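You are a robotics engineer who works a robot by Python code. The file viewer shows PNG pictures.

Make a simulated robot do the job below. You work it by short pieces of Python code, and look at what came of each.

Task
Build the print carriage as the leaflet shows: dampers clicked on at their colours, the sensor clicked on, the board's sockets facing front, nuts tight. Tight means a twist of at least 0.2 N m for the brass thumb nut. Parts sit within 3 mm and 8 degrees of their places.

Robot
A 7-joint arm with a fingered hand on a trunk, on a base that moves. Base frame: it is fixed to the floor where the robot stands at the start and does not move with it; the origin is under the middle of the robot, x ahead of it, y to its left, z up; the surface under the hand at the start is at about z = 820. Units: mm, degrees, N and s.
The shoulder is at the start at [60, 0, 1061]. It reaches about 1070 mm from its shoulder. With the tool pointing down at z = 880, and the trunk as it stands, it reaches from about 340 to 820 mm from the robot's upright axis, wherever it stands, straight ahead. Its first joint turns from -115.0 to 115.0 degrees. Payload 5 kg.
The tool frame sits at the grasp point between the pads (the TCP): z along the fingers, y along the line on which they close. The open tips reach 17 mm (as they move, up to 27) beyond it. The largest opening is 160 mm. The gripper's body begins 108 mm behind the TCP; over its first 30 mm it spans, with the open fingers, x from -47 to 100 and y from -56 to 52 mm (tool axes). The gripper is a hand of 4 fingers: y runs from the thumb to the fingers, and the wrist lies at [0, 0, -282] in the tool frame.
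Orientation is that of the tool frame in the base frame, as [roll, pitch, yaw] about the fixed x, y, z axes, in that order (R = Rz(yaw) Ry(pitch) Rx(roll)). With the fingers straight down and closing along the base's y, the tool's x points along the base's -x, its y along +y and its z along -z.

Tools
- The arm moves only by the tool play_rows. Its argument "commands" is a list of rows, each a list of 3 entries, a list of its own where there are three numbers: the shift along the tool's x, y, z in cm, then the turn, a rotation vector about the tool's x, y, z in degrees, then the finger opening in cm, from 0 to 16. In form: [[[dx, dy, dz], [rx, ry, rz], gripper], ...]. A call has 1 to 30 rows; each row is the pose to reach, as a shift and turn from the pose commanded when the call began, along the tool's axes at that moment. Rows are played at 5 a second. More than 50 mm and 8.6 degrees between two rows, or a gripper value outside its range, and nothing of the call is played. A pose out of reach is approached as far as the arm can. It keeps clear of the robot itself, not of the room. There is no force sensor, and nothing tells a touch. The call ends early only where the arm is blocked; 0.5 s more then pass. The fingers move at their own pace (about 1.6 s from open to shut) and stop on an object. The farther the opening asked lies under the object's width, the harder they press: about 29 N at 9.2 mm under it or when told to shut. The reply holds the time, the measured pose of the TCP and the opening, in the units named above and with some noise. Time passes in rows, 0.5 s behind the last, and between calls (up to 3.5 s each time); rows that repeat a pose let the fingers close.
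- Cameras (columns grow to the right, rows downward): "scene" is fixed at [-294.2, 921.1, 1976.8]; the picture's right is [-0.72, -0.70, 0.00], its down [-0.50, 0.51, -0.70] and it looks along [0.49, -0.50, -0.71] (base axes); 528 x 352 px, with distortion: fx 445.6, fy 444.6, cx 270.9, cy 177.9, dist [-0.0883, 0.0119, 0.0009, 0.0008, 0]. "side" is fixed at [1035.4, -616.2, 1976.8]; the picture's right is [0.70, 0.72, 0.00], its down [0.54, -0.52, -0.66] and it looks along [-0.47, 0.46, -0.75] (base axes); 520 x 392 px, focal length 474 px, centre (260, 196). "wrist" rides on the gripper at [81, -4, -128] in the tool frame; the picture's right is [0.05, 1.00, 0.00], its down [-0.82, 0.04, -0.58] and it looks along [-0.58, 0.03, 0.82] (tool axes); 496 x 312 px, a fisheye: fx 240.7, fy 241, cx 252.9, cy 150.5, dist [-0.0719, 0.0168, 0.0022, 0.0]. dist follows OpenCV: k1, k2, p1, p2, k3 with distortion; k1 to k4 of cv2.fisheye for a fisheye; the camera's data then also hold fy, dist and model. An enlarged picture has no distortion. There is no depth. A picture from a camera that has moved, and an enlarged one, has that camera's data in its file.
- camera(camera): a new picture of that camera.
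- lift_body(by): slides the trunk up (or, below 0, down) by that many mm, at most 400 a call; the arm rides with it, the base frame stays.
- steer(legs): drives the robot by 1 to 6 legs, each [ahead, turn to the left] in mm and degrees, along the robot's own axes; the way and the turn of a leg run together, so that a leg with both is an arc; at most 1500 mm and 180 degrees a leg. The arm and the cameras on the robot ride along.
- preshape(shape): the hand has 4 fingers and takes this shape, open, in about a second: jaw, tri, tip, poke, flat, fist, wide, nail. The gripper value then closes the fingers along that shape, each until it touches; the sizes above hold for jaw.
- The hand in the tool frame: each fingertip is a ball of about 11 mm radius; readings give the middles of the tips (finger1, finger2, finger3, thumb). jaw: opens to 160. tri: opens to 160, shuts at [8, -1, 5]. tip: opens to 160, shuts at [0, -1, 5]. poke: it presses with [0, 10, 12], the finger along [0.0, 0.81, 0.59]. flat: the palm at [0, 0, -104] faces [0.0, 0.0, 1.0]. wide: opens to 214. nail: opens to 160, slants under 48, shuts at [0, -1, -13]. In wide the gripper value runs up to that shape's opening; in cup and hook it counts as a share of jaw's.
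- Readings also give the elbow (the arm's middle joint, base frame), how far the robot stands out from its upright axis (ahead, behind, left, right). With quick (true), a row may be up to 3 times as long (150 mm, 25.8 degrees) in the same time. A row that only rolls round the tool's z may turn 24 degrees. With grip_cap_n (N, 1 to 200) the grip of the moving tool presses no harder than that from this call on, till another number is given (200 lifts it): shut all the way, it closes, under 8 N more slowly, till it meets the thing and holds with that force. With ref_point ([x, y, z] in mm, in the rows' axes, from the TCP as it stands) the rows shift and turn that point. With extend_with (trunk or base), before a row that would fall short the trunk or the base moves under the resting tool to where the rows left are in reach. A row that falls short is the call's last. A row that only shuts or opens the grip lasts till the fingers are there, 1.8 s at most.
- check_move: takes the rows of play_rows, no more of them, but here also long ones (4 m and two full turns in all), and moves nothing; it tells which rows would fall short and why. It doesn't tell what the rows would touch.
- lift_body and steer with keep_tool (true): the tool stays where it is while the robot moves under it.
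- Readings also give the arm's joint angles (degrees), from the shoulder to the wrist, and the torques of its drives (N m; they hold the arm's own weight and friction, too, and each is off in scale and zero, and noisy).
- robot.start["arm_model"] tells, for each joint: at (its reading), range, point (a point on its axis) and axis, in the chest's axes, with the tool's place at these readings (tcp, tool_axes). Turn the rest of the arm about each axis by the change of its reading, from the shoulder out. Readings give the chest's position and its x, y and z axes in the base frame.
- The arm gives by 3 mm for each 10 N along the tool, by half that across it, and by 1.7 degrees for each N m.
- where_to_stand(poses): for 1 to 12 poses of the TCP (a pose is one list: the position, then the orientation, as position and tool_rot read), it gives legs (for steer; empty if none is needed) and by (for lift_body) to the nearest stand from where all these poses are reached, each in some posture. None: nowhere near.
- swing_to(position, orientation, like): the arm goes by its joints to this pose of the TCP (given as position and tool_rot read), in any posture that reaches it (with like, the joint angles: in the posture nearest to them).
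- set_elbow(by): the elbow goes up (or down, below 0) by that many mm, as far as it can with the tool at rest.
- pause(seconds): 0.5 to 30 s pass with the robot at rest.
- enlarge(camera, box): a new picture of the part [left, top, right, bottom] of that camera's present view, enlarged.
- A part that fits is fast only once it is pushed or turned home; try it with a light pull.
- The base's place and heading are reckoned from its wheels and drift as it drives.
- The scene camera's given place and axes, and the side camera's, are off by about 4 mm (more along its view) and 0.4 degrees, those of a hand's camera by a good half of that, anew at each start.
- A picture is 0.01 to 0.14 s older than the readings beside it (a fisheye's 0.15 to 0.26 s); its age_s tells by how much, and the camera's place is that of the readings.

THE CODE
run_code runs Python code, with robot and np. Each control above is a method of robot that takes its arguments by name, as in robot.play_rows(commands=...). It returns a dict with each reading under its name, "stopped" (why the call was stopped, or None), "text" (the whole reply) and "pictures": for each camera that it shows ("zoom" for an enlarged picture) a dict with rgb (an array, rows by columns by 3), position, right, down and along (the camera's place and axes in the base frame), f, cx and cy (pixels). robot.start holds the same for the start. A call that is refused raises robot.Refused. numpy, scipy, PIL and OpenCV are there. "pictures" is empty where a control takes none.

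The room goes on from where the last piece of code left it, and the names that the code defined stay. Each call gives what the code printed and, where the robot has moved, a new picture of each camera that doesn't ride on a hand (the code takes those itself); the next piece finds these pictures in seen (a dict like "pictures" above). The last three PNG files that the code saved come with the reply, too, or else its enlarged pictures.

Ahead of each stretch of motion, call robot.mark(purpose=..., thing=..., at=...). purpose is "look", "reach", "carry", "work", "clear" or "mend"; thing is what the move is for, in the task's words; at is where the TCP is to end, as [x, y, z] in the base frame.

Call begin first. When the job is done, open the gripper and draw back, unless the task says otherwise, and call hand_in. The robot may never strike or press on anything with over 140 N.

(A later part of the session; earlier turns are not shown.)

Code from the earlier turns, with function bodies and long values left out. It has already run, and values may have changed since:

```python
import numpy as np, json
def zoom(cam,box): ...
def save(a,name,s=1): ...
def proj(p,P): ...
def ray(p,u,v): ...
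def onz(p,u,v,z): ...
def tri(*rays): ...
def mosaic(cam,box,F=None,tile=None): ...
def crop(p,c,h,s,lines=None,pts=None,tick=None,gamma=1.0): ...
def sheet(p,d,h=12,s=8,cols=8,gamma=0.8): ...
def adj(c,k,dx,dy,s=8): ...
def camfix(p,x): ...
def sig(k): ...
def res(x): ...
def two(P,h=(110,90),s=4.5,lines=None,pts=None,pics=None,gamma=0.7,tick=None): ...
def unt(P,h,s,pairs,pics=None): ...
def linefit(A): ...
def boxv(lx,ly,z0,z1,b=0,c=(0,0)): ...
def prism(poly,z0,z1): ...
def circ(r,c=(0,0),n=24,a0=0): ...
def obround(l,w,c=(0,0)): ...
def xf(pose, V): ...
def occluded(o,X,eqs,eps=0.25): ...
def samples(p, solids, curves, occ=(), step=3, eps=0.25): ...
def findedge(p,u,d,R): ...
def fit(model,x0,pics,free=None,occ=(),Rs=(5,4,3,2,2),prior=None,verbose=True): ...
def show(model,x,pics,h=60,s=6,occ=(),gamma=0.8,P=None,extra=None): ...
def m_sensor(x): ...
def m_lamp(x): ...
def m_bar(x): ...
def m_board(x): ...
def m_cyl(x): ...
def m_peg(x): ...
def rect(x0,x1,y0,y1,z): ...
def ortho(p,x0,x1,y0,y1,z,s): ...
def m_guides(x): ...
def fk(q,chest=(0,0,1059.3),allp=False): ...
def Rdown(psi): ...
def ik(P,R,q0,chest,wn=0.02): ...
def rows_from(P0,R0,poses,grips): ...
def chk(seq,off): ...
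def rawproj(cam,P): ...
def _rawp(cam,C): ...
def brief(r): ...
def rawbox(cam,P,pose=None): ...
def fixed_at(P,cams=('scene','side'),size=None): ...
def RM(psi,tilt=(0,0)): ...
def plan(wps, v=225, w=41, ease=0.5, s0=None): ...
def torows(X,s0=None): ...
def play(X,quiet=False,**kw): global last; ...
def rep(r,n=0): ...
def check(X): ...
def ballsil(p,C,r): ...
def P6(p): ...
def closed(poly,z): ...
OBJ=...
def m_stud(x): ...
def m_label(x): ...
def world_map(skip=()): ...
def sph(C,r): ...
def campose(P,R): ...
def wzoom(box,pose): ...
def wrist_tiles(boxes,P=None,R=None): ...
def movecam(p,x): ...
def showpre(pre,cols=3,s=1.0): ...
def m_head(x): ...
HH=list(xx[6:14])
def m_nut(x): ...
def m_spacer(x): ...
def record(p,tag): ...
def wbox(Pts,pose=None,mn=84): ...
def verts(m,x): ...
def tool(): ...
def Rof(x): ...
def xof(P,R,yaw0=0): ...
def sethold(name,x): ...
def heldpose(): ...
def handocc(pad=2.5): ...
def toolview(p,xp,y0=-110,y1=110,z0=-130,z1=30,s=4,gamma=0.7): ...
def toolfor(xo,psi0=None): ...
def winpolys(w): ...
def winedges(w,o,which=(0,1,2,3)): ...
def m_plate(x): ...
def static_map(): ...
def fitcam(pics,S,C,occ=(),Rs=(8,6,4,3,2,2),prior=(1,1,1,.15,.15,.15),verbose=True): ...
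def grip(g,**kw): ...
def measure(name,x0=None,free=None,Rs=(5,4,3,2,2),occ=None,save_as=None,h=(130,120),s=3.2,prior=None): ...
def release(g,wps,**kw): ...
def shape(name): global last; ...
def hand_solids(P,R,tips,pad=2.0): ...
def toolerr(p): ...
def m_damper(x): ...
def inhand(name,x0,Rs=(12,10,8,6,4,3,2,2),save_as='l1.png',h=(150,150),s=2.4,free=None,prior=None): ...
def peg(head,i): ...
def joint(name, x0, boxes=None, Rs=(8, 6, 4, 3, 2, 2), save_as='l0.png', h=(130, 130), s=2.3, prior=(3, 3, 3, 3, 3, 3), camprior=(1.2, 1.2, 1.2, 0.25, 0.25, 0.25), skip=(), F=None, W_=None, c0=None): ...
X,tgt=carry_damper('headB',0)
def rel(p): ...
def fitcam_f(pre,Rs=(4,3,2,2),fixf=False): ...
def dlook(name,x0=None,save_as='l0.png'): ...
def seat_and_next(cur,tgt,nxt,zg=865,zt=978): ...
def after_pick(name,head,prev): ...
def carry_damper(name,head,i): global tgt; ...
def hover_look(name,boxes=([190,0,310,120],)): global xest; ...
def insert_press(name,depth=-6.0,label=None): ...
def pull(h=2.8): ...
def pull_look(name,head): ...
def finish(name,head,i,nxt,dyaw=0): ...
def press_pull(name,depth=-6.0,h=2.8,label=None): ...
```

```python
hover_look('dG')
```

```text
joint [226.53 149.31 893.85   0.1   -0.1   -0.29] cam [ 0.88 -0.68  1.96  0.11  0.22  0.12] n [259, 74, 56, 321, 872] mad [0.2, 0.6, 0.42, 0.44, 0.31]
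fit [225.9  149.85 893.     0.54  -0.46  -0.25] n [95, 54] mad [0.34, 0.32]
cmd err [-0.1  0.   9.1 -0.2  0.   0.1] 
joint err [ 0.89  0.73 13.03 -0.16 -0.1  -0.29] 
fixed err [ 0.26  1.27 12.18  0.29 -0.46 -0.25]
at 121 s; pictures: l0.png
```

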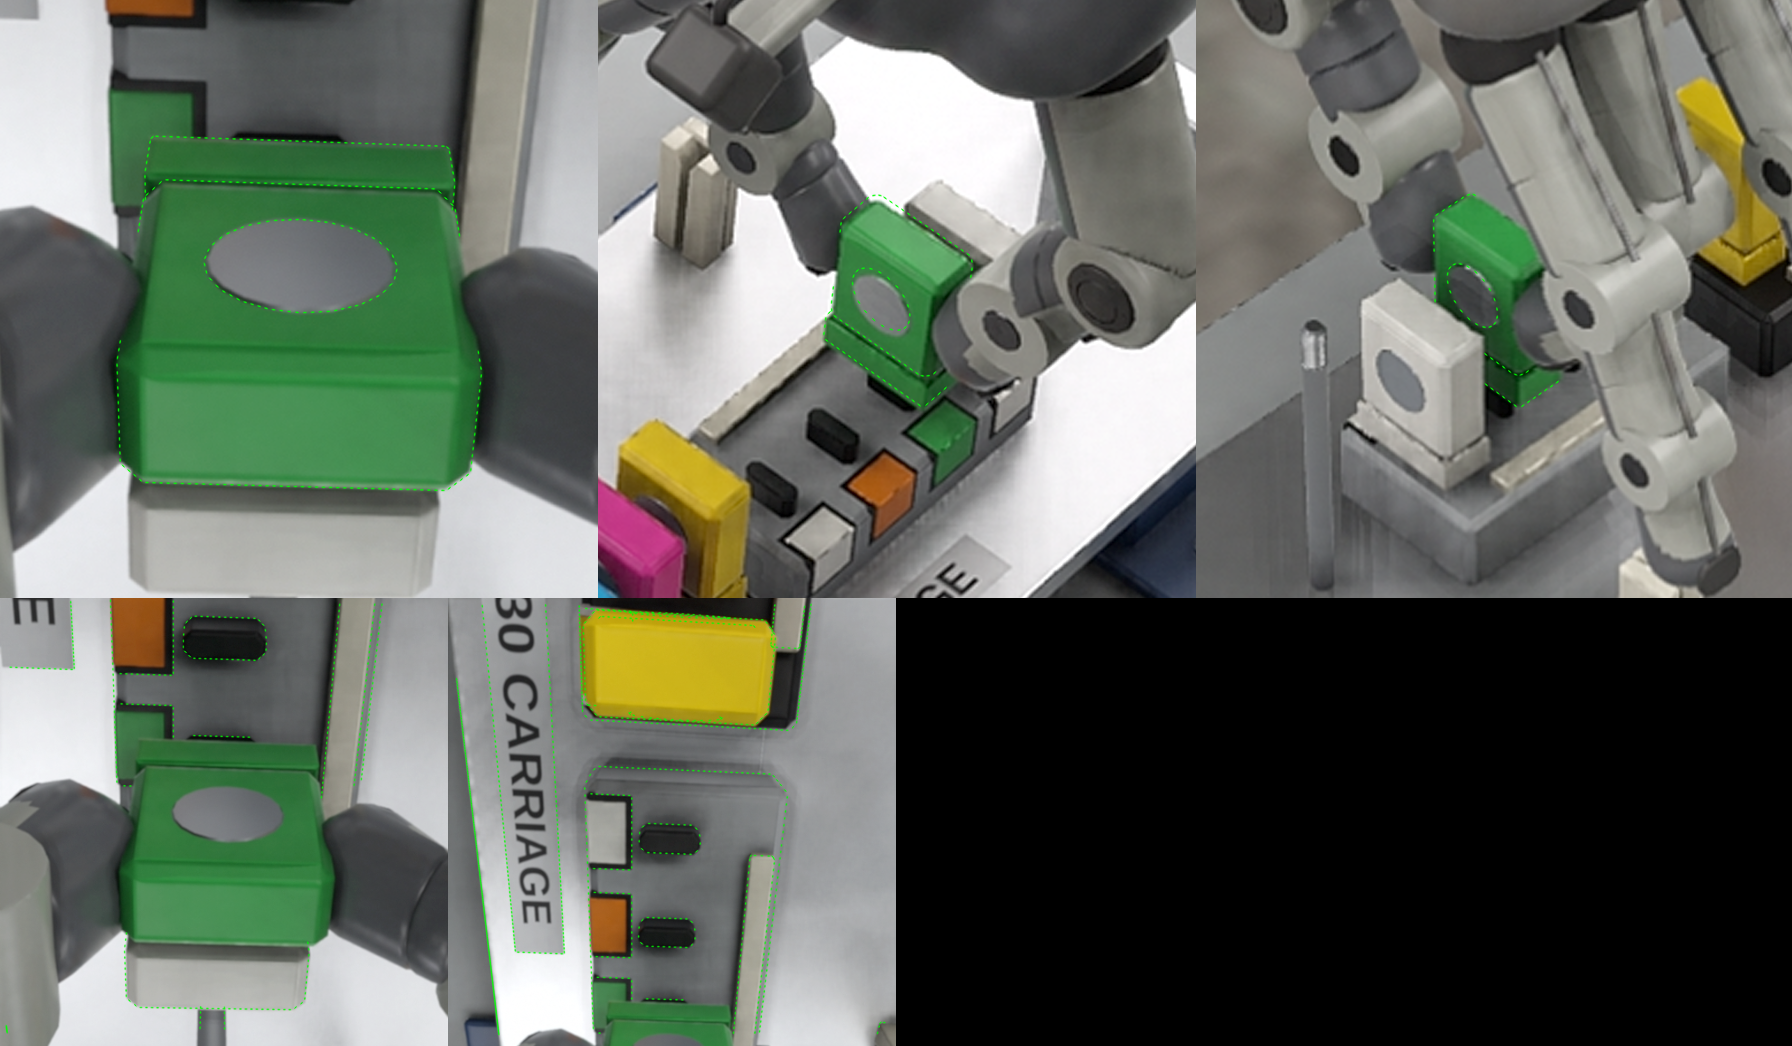

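```python
xest[0]=tgt[0]+0.9
press_pull('dG')
```

```text
8 every row is in reach
rows 8 t 123.0 cmd [225.9 148.1 906.9] psi 89.7 g 19.0 | read-cmd [1.4 1.4 5.2] rot [-0.13 -0.11  0.25] grip 29.1
  tips [[29.9, 95.1, 4.0], [0.4, 21.1, 4.8], [-30.1, 94.0, 5.2], [-0.1, -24.4, 3.4]] 
  q [26.6, 15.8, 58.0, 143.3, -38.5, 35.1, 47.2] tau [-0.72, -5.88, 0.97, -3.49, 0.03, -0.69, -0.07] cz 1146.8
rows 4 t 124.1 cmd [225.9 148.1 915.7] psi 89.7 g 19.0 | read-cmd [0.1 0.1 0.8] rot [-0.13 -0.11  0.25] grip 28.4
  tips [[29.9, 95.1, 4.0], [0.4, 21.1, 4.8], [-30.1, 94.0, 5.2], [0.8, -24.5, 2.5]] 
  q [28.0, 14.8, 59.3, 143.4, -36.9, 35.4, 45.5] tau [0.58, -9.69, 1.92, -7.27, -0.06, -0.06, -0.15] cz 1147.2
at 124 s; pictures: scene, side
```

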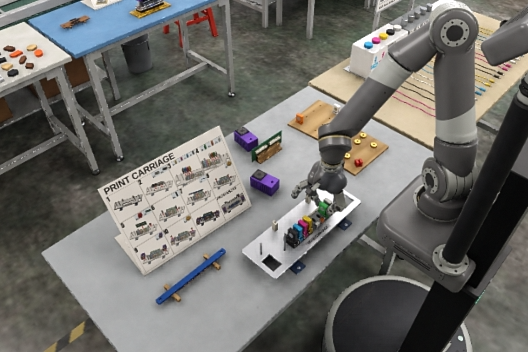

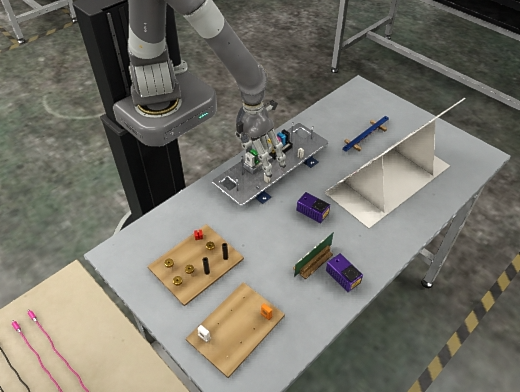

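```python
pull_look('dG','headG')
```

```text
fit [226.07 146.46 880.82   0.11  -0.33  -0.59] n [87, 25] mad [0.28, 0.42]
cmd [225.64 148.59 883.62   0.26   0.     0.  ] 
in hand (wrist)  [225.41 148.32 882.84  -0.04  -0.51  -0.56]
damper-target [ 0.43 -2.13 -0.01 -0.15 -0.33 -0.59]
fit [229.03 159.25 855.2    0.67  -0.61  -0.77] n [214, 102] mad [0.4, 0.54]
damper rel head [ -2.77 -13.03  25.52]
at 124 s; pictures: l0.png, l1.png
```

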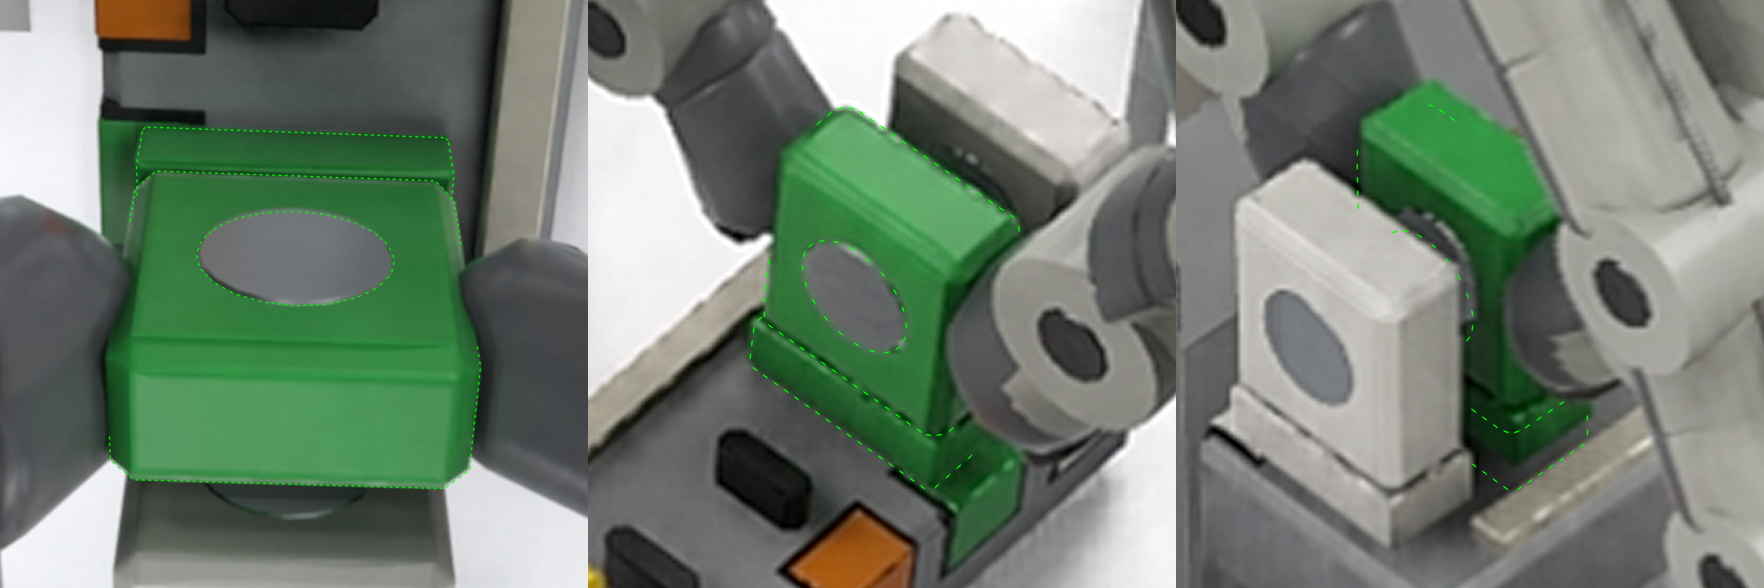

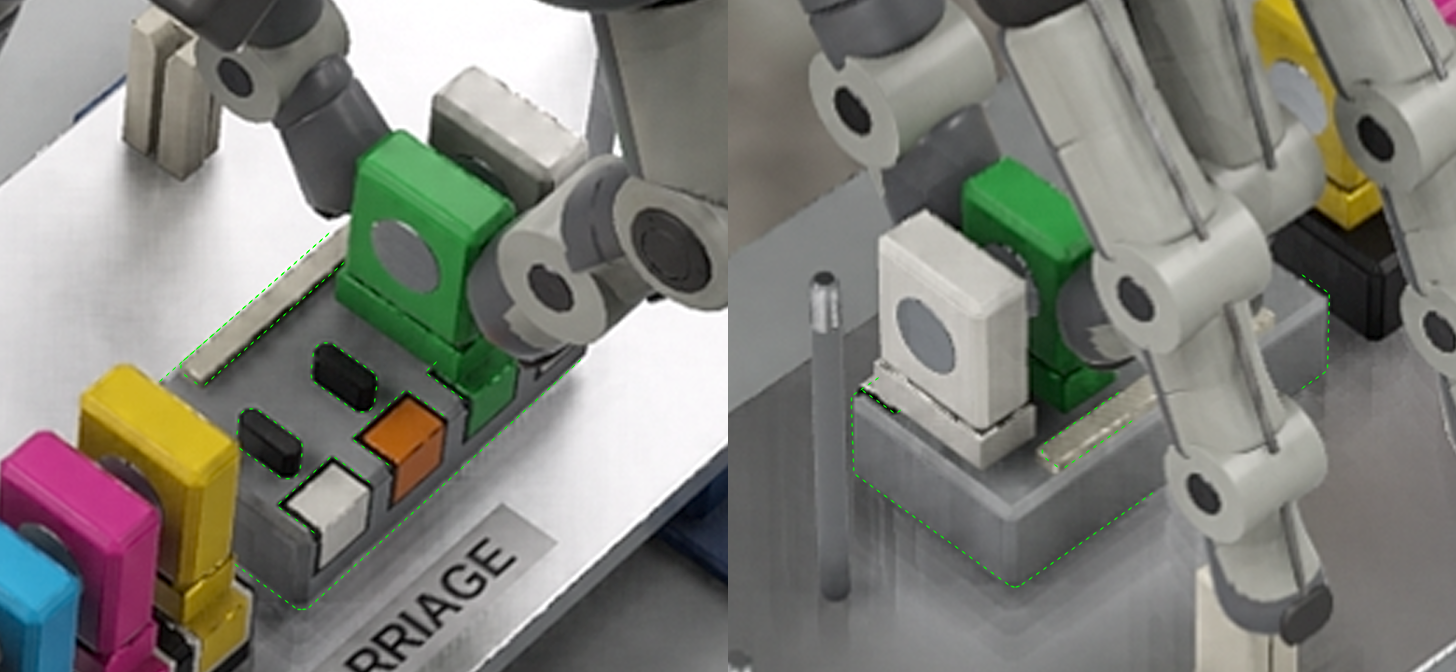

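```python
OBJ['dG']=(m_damper,P6(xf([229.03,159.25,855.2,0.67,-0.61,-0.77],[[HH[7],-11,28.1]])[0]))
finish('dG','headG',1,'dO',0.3)
```

```text
23 every row is in reach
rows 17 t 131.6 cmd [ 627.8 -196.   864.8] psi 95.3 g 19.0 | read-cmd [-0.5  1.4  1.2] rot [ 0.31 -0.07 -0.18] grip 26.4
  tips [[30.3, 108.8, -2.1], [-0.5, 22.5, 4.6], [-29.8, 109.0, -1.5], [-0.5, -24.6, 2.7]] 
  q [32.9, 64.6, 35.7, 59.5, -57.0, 77.2, -26.3] tau [0.34, -34.79, 5.87, -9.36, 0.03, -0.18, -0.06] cz 1144.2
at 132 s; pictures: scene, side
```

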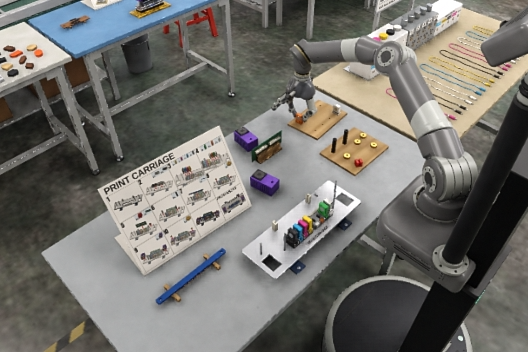

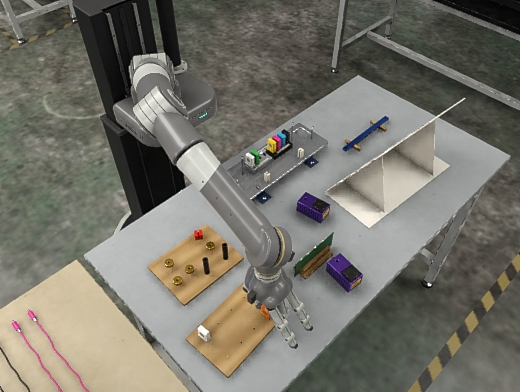

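```python
OBJ['dW2']=(m_damper,peg('headG',0))
after_pick('dO','headG','dG')
```

```text
fit [ 626.36 -195.76  830.89    5.26   -0.83    0.64] n [305] mad [0.15]
held [ 0.37 -1.4  33.91] -90.02
fit [229.17 159.07 852.82  -0.22   0.     0.  ] n [234, 242] mad [0.46, 0.34]
fit [225.34 148.14 881.22   0.06   0.03  -0.22] n [120, 78] mad [0.27, 0.26]
prev rel head [ -3.78 -10.94  28.4 ]
at 132 s; pictures: l1.png, l0.png
```

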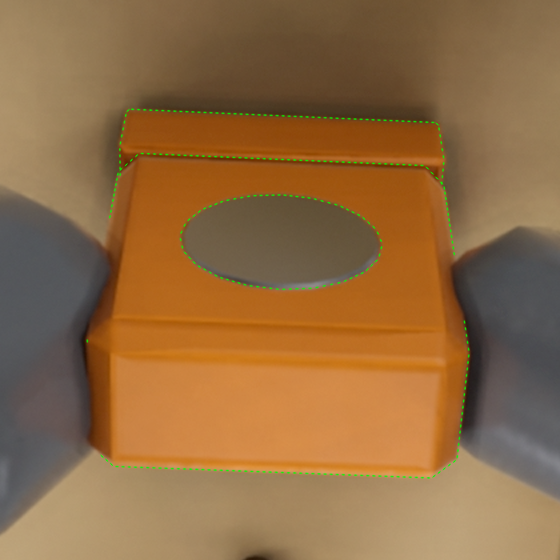

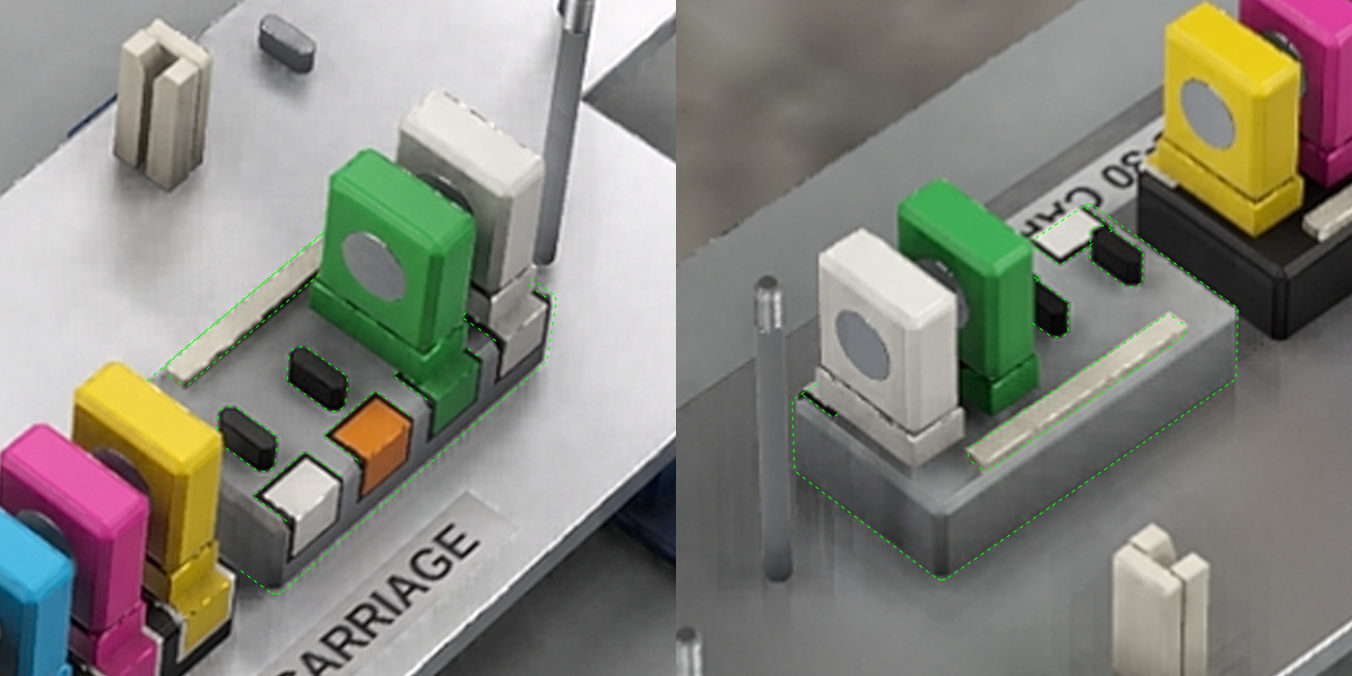

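```python
OBJ['dW2']=(m_damper,peg('headG',0))
carry_damper('dO','headG',2)
```

```text
20 every row is in reach
rows 20 t 135.9 cmd [226.5 169.3 923.8] psi 89.6 g 19.0 | read-cmd [-0.5  0.6  0.3] rot [-0.27  0.22  0.39] grip 26.4
  tips [[29.9, 94.7, 4.5], [-0.5, 22.5, 4.6], [-30.4, 96.1, 4.1], [-0.5, -24.6, 2.7]] 
  q [26.6, 15.7, 60.5, 140.9, -34.8, 38.3, 44.3] tau [0.93, -10.02, 2.25, -6.95, 0.04, -0.2, -0.1] cz 1145.4
at 136 s; pictures: scene, side
```

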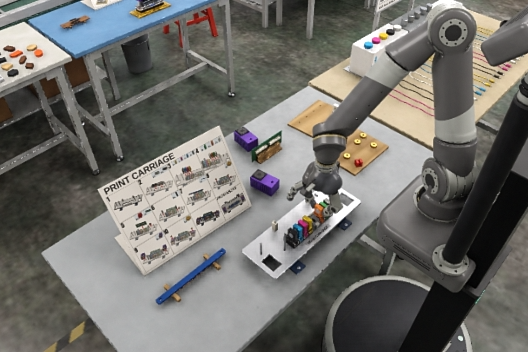

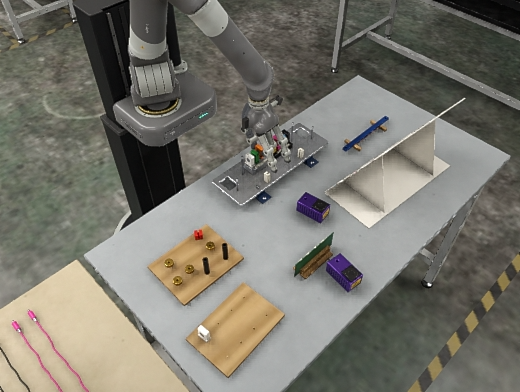

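```python
hover_look('dO')
```

```text
joint [225.56 169.96 891.63  -0.14   0.17   0.68] cam [ 0.8   0.22  1.72 -0.16  0.38  0.23] n [263, 75, 43, 389, 870] mad [0.23, 0.94, 0.28, 0.29, 0.38]
fit [224.83 170.06 890.71   0.31  -0.1    0.47] n [99, 40] mad [0.27, 0.49]
cmd err [-0.1  0.   9.1 -0.2  0.   0.1] 
joint err [ 0.   -0.12 10.81  0.08  0.17  0.68] 
fixed err [-0.72 -0.02  9.88  0.53 -0.1   0.47]
at 136 s; pictures: l0.png
```

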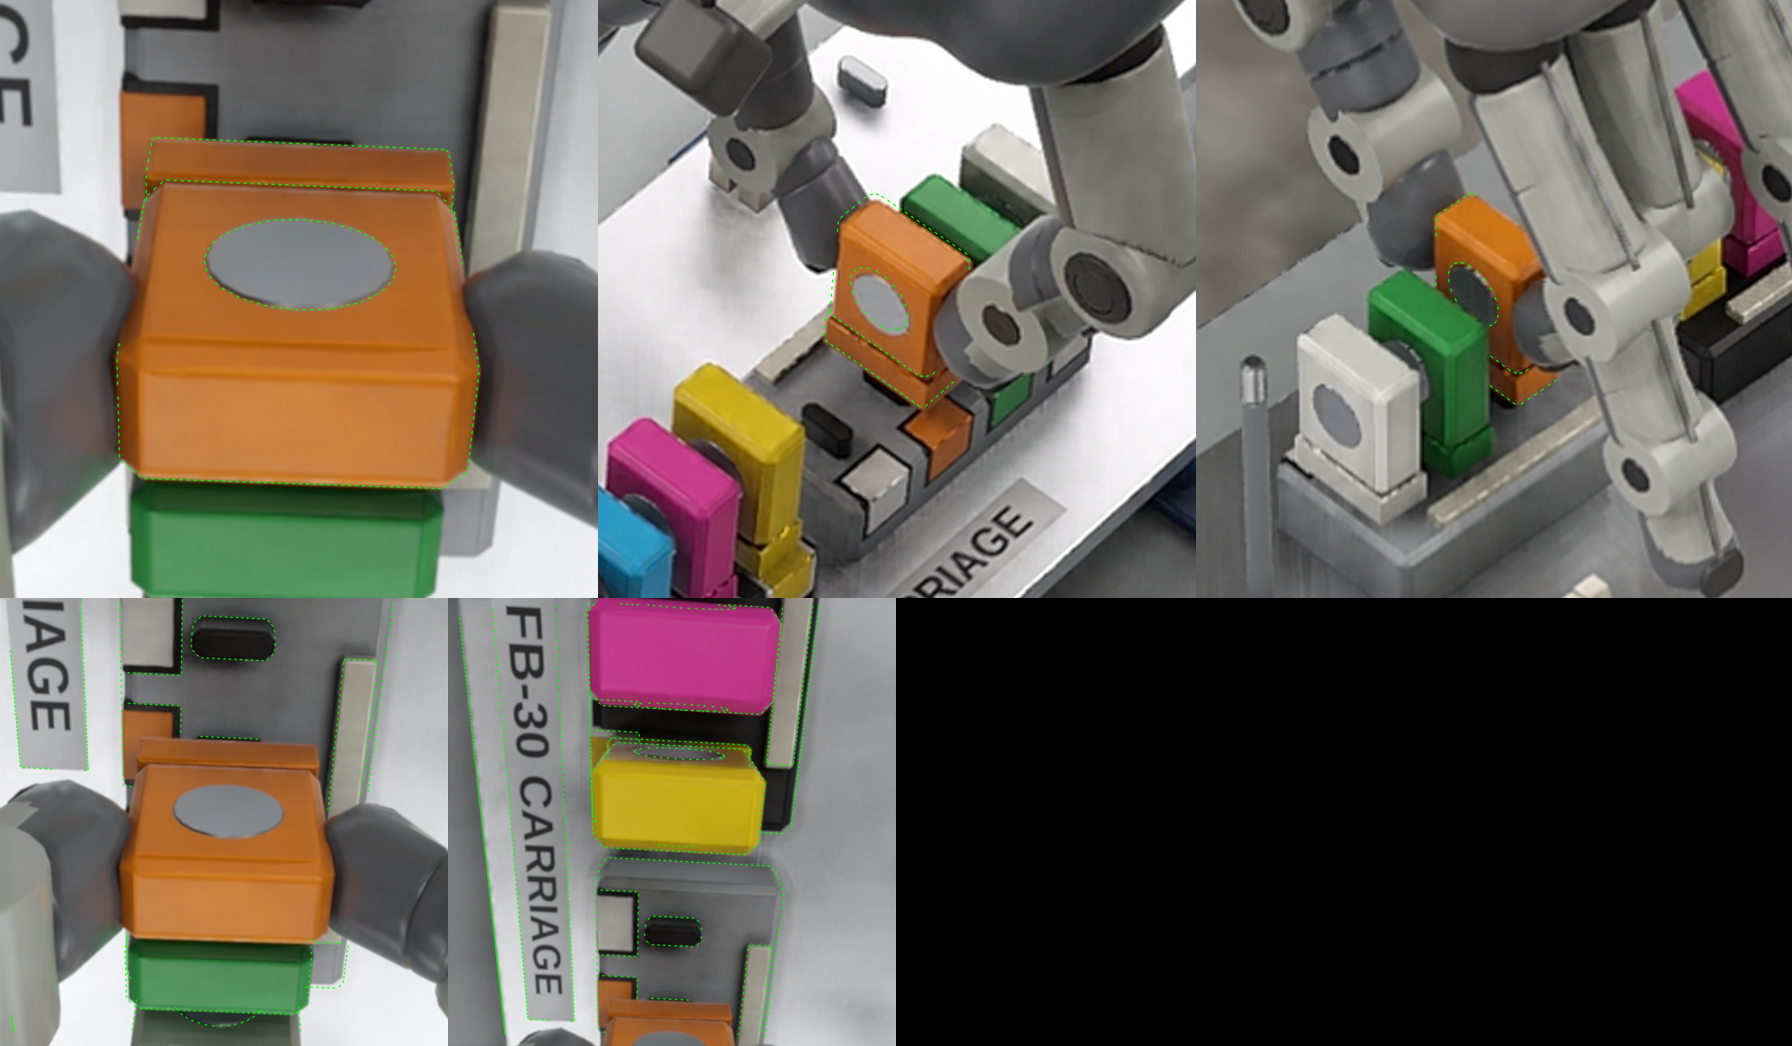

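```python
xest[0]=tgt[0]-0.1
def pull_look(name,head,i):
    x,xw=dlook(name,tgt+[0,0,2.6,0,0,0]);print('damper-target',(x-tgt).round(2))
    OBJ[name]=(m_damper,tgt+[0,0,2.6,0,0,0])
    F=fixed_at(verts(m_head,OBJ[head][1]));x0=OBJ[head][1]+[0,0,1.3,0,0,0]
    occ=handocc()+world_map(skip=[head])[0]
    xh=fit(m_head,x0,F,occ=occ,Rs=(6,5,4,3,2,2),prior=(1,1,3,.5,2,1))
    print('damper rel head',(Rof(xh).T@(x[:3]-xh[:3])).round(2))
    save(show(m_head,xh,F,(130,120),2.8,occ=occ,P=xh[:3]+[0,0,30]),'l1.png')
    OBJ[name]=(m_damper,P6(xf(xh,[[HH[7],(-33,-11,11,33)[i],28.1]])[0]))
press_pull('dO')
```

```text
7 every row is in reach
rows 7 t 137.6 cmd [226.4 169.3 908. ] psi 89.5 g 19.0 | read-cmd [0.2 1.  4.7] rot [ 0.25 -0.2   0.04] grip 26.8
  tips [[29.9, 94.7, 4.5], [-0.5, 22.5, 4.6], [-30.0, 95.5, 4.7], [-0.3, -23.8, 3.6]] 
  q [23.4, 17.1, 57.3, 141.5, -37.4, 35.7, 48.5] tau [-0.24, -6.99, 1.11, -4.21, -0.15, -0.78, -0.09] cz 1146.2
rows 4 t 138.6 cmd [226.4 169.3 916.8] psi 89.5 g 19.0 | read-cmd [-0.9  1.1 -0.8] rot [ 0.15 -0.09  0.04] grip 26.8
  tips [[29.9, 94.7, 4.5], [-0.5, 22.5, 4.6], [-30.0, 95.5, 4.7], [-0.3, -23.8, 3.6]] 
  q [24.7, 16.3, 58.4, 141.6, -36.1, 36.2, 47.0] tau [0.15, -9.94, 2.15, -7.35, 0.01, -0.13, -0.12] cz 1146.3
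at 139 s; pictures: scene, side
```

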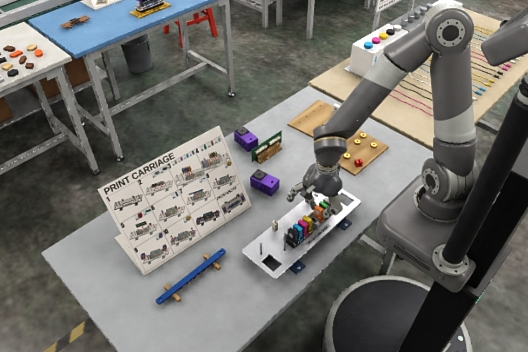

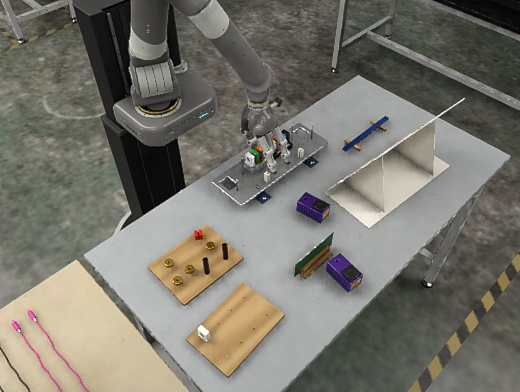

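```python
pull_look('dO','headG',2)
```

```text
fit [225.26 170.46 883.74   0.1    0.23  -0.13] n [97, 34] mad [0.21, 0.28]
cmd [225.56 170.08 883.62  -0.22   0.     0.  ] 
in hand (wrist)  [225.62 170.52 883.67  -0.37   0.15   0.57]
damper-target [-0.29  0.37  2.91  0.32  0.23 -0.13]
fit [229.85 159.86 855.47   0.68   0.53  -1.15] n [134, 116] mad [0.44, 0.44]
damper rel head [-3.89 10.91 28.25]
at 139 s; pictures: l0.png, l1.png
```

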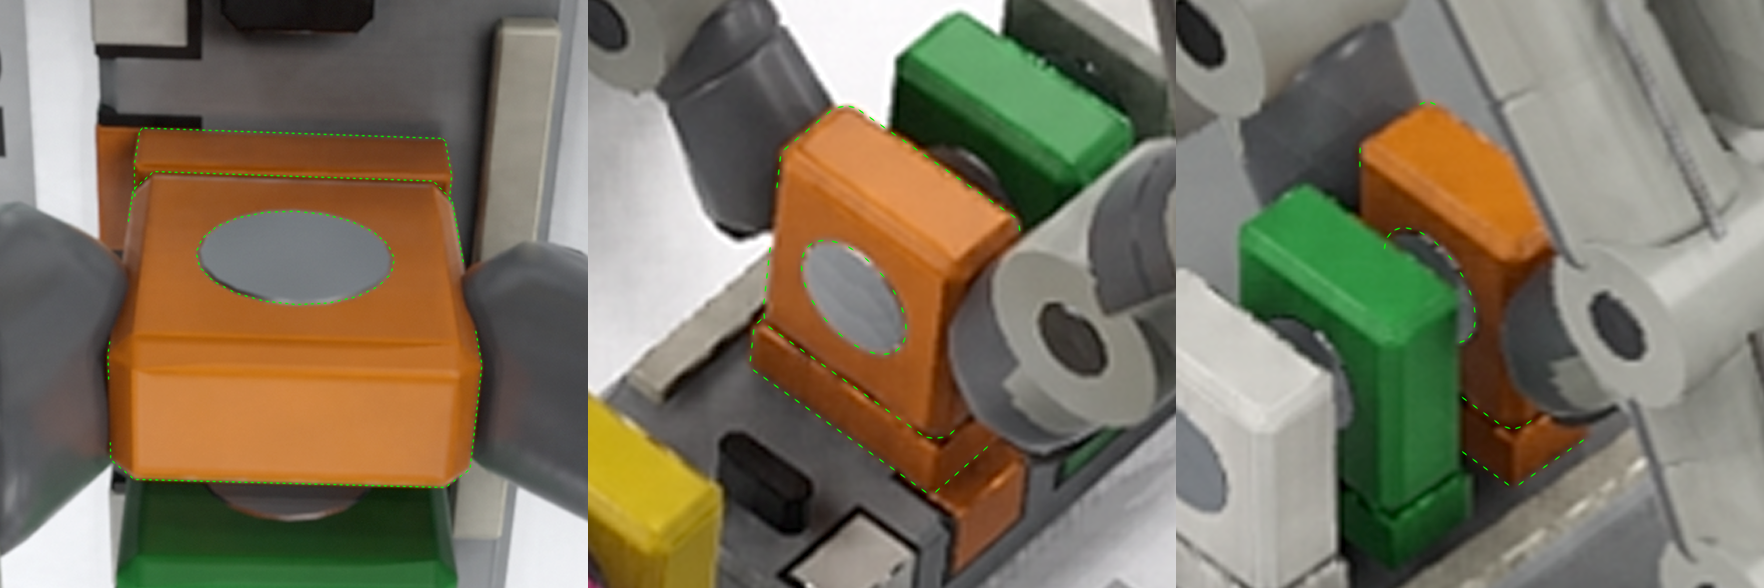

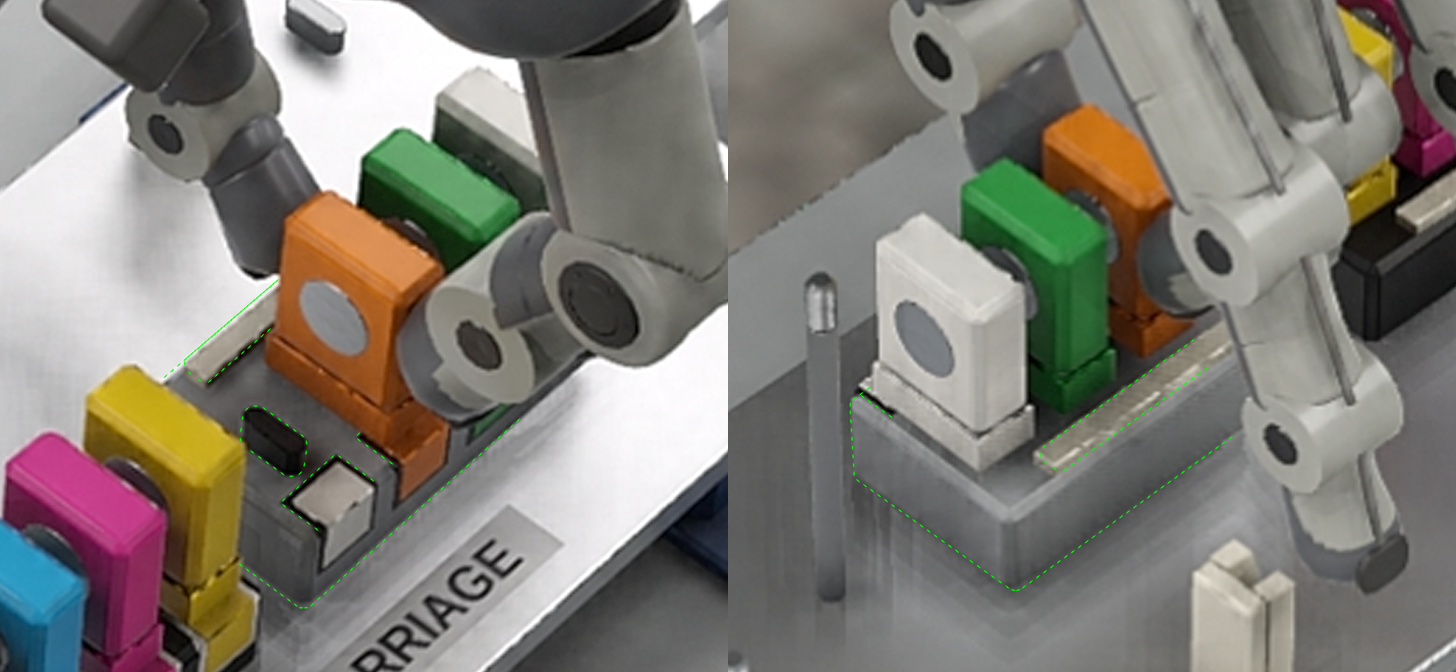

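```python
finish('dO','headG',2,'dW1',0.4)
```

```text
25 every row is in reach
rows 19 t 146.2 cmd [ 560.6 -352.3  864.8] psi 95.3 g 19.0 | read-cmd [ 2.2 -1.   1.1] rot [-0.2  -0.02 -0.19] grip 29.5
  tips [[29.6, 109.9, -2.3], [0.0, 22.5, 4.8], [-30.0, 107.8, -1.5], [0.3, -24.8, 3.0]] 
  q [45.1, 63.7, 32.8, 60.0, -54.2, 76.0, -40.3] tau [0.14, -34.51, 5.32, -9.82, 0.03, -0.13, -0.08] cz 1146.3
at 146 s; pictures: scene, side
```

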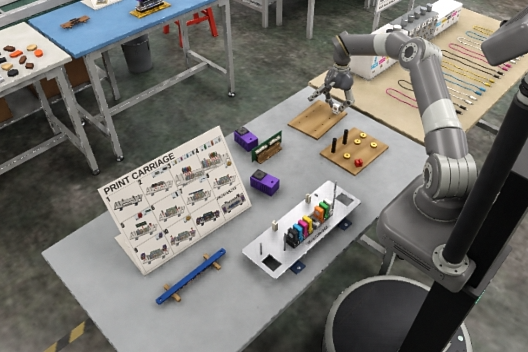

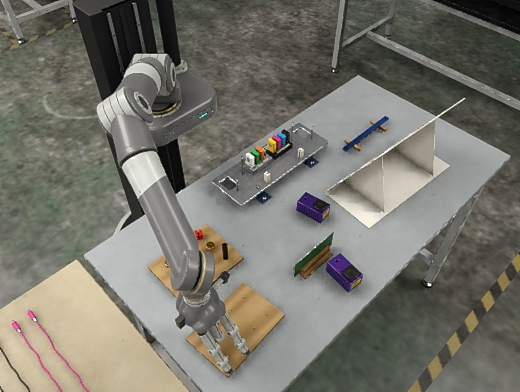

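```python
OBJ['dW2']=(m_damper,peg('headG',0));OBJ['dG']=(m_damper,peg('headG',1))
after_pick('dW1','headG','dO')
```

```text
fit [ 558.86 -351.25  831.26    5.39   -0.38    1.29] n [313] mad [0.1]
held [ 1.18 -1.63 33.54] -89.9
fit [229.11 159.52 852.97   0.85   0.     0.  ] n [166, 192] mad [0.43, 0.58]
fit [225.38 170.14 881.15  -0.08  -0.25  -0.21] n [119, 78] mad [0.24, 0.41]
prev rel head [-3.58 10.67 28.18]
at 146 s; pictures: l1.png, l0.png
```

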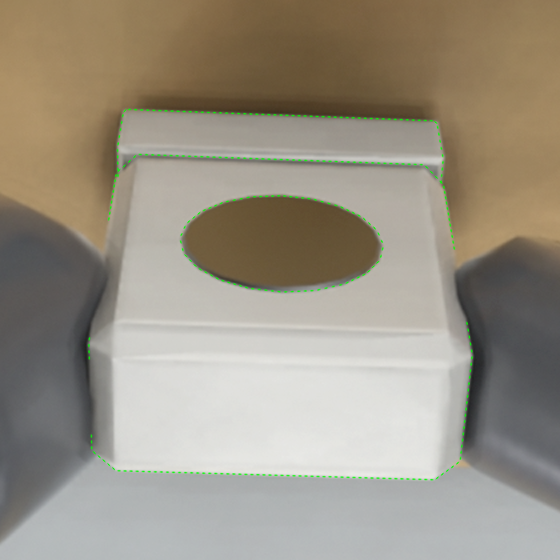

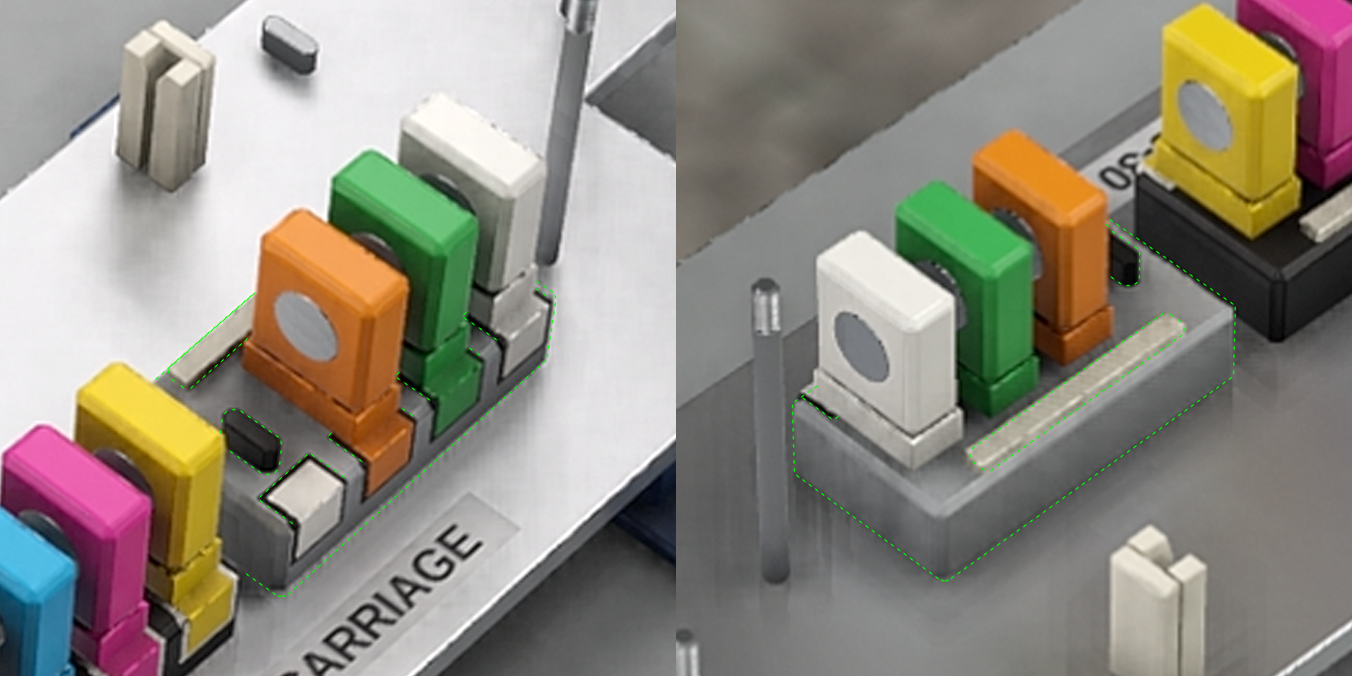

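```python
def m_headfull(idx):
    def m(x):
        S,C=m_head(x);S=[S[0]]+[S[1+i] for i in range(4) if i not in idx]+[S[5]]
        for i in idx:
            xd_=np.r_[xf(x,[[-3.72,(-33,-11,11,33)[i],28.25]])[0],x[3:6]];a,b=m_damper(xd_);S+=a;C+=b
        return S,C
    return m
mf=m_headfull([0,1,2]);F=fixed_at(verts(mf,OBJ['headG'][1]))
xh=fit(mf,OBJ['headG'][1],F,free=[0,1,2,3],occ=world_map(skip=['headG','dW2','dG','dO'])[0],Rs=(3,2,2))
OBJ['headG']=(m_head,xh)
for k,i in(('dW2',0),('dG',1),('dO',2)): OBJ[k]=(m_damper,peg('headG',i))
carry_damper('dW1','headG',3)
```

```text
fit [229.   159.27 852.9    0.23   0.     0.  ] n [438, 468] mad [0.4, 0.35]
22 every row is in reach
rows 22 t 151.1 cmd [226.  190.9 923.6] psi 89.9 g 19.0 | read-cmd [1.1 0.5 1.4] rot [0.04 0.02 0.18] grip 28.9
  tips [[29.4, 102.0, 2.4], [0.2, 20.8, 5.0], [-29.8, 102.1, 1.2], [0.2, -24.2, 3.0]] 
  q [20.9, 16.7, 58.7, 139.3, -37.5, 39.2, 49.5] tau [0.8, -11.05, 2.45, -6.95, 0.02, -0.24, -0.13] cz 1146.5
at 151 s; pictures: scene, side, 427_zoom.png, 428_zoom.png
```

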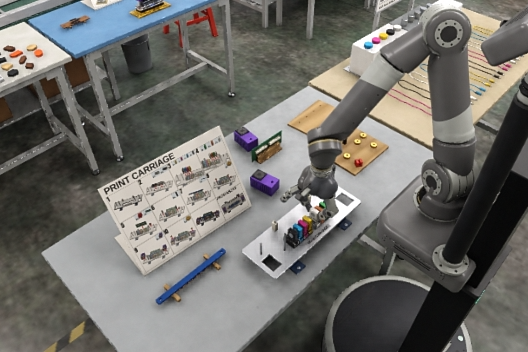

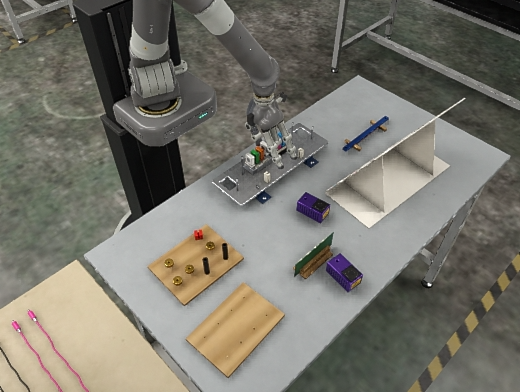

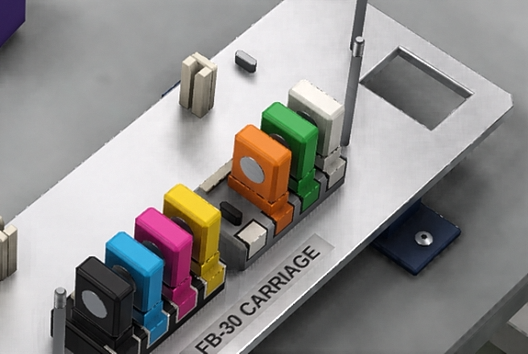

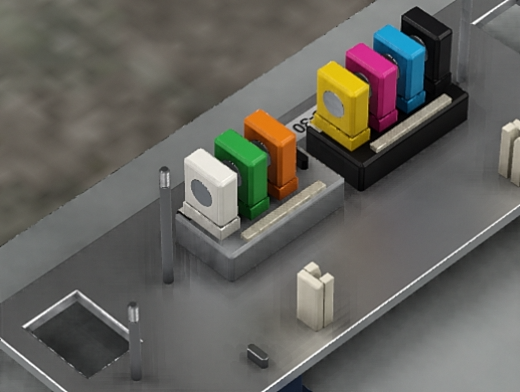

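```python
hover_look('dW1')
```

```text
joint [225.76 192.03 891.28   0.38   0.18   0.54] cam [ 0.52 -0.3   1.19 -0.04  0.17  0.22] n [251, 94, 50, 349, 859] mad [0.1, 0.51, 0.27, 0.48, 0.38]
fit [225.79 191.92 891.34   0.85   0.28   0.11] n [94, 46] mad [0.28, 0.41]
cmd err [-0.1  0.   9.1 -0.2 -0.   0.1] 
joint err [ 0.54 -0.22 10.37  0.16  0.18  0.54] 
fixed err [ 0.58 -0.33 10.43  0.62  0.28  0.11]
at 151 s; pictures: l0.png
```

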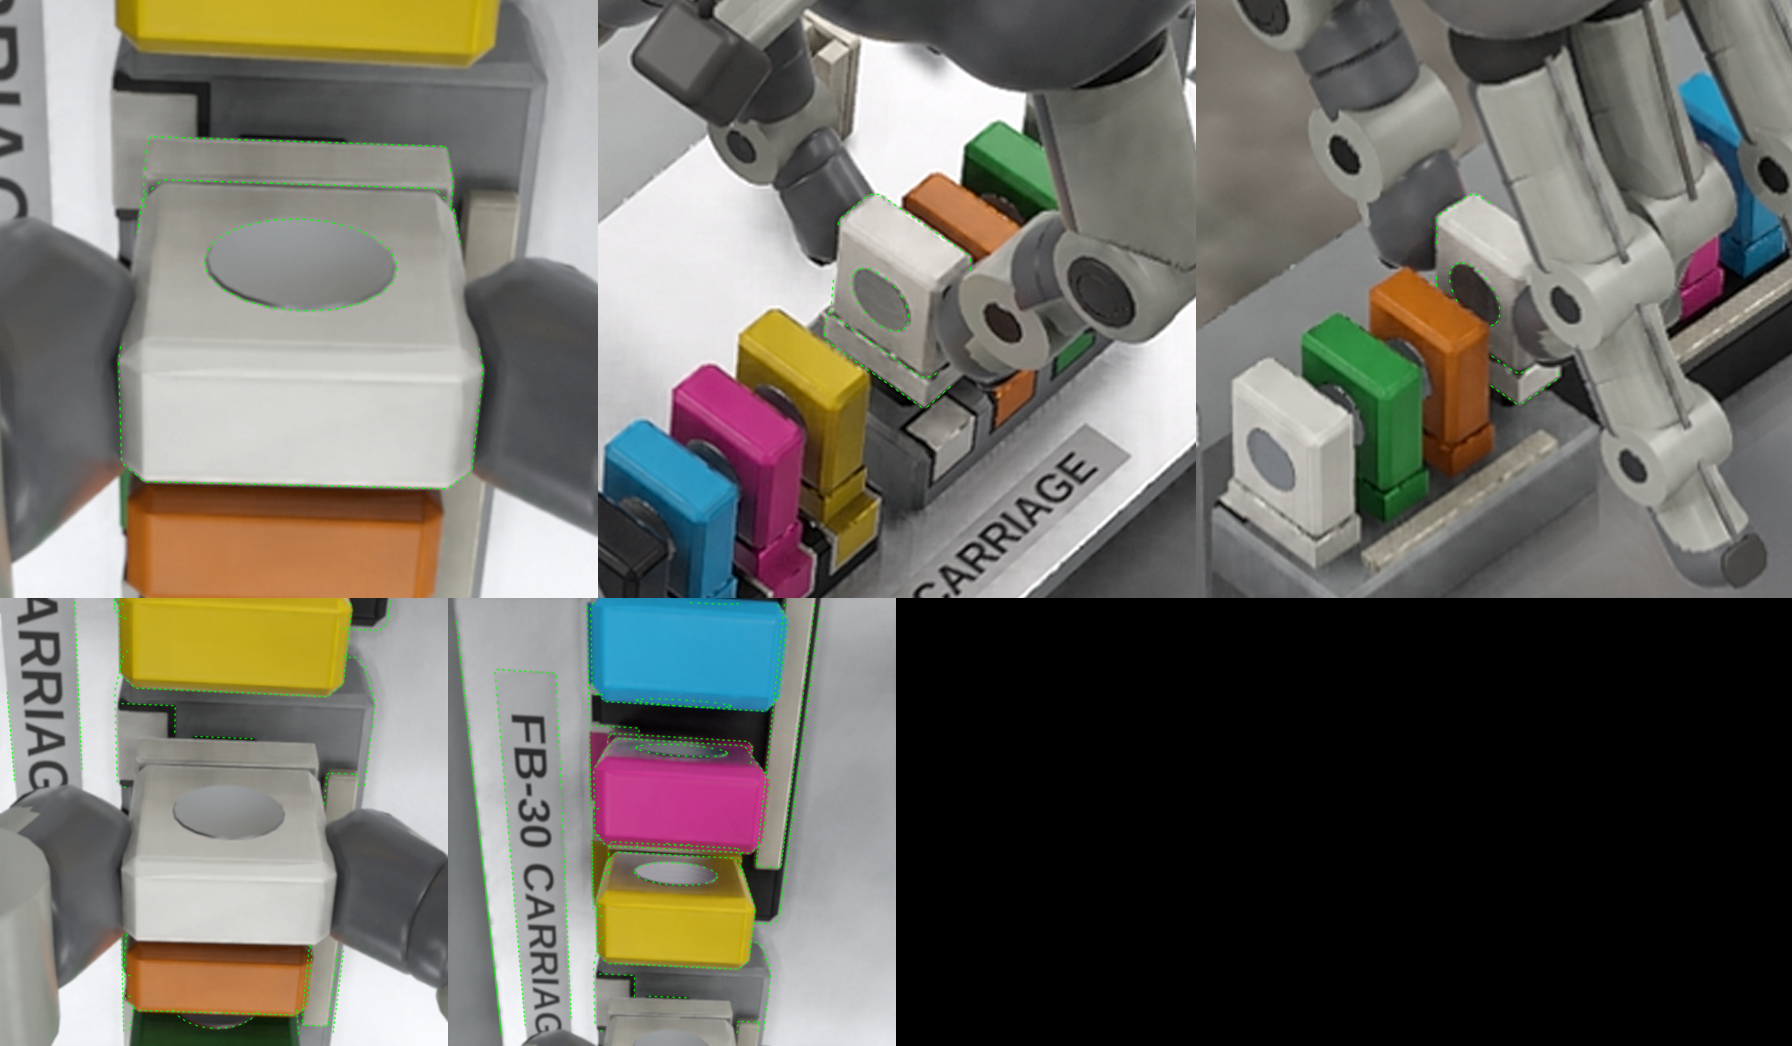

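```python
press_pull('dW1')
```

```text
7 every row is in reach
rows 7 t 152.7 cmd [225.4 191.3 907.1] psi 89.7 g 19.0 | read-cmd [1.2 0.  6.6] rot [0.05 0.08 0.37] grip 29.2
  tips [[29.9, 94.2, 4.9], [-0.7, 21.4, 4.4], [-29.1, 103.5, 1.8], [0.2, -24.2, 3.0]] 
  q [17.6, 18.5, 55.6, 139.6, -40.2, 37.4, 53.1] tau [-0.11, -8.08, 1.74, -3.82, 0.05, -0.72, -0.04] cz 1146.8
rows 4 t 153.9 cmd [225.4 191.3 915.9] psi 89.7 g 19.0 | read-cmd [-0.2  0.1  1.6] rot [0.15 0.18 0.37] grip 28.7
  tips [[29.9, 94.2, 4.9], [0.7, 21.7, 4.8], [-29.1, 103.5, 1.8], [0.2, -24.2, 3.0]] 
  q [18.7, 17.7, 56.6, 139.7, -39.0, 37.9, 51.7] tau [0.35, -11.48, 2.91, -7.55, -0.02, -0.13, -0.11] cz 1146.3
at 154 s; pictures: scene, side
```

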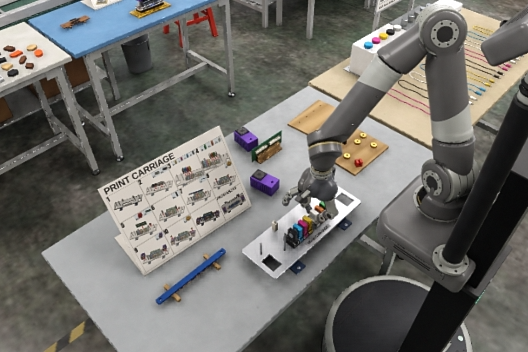

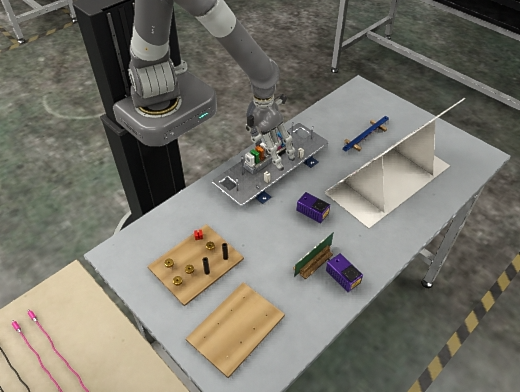

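```python
pull_look('dW1','headG',3)
```

```text
fit [225.29 192.44 883.51   0.81   0.64  -0.69] n [83, 39] mad [0.3, 0.49]
cmd [225.21 192.25 883.71   0.23   0.     0.  ] 
in hand (wrist)  [224.82 193.02 882.51  -0.24   0.54  -0.03]
damper-target [ 0.08  0.19  2.6   0.58  0.64 -0.69]
fit [229.39 159.65 855.38   0.6    0.14  -0.18] n [44, 154] mad [0.22, 0.35]
damper rel head [-3.67 32.9  28.07]
at 154 s; pictures: l0.png, l1.png
```

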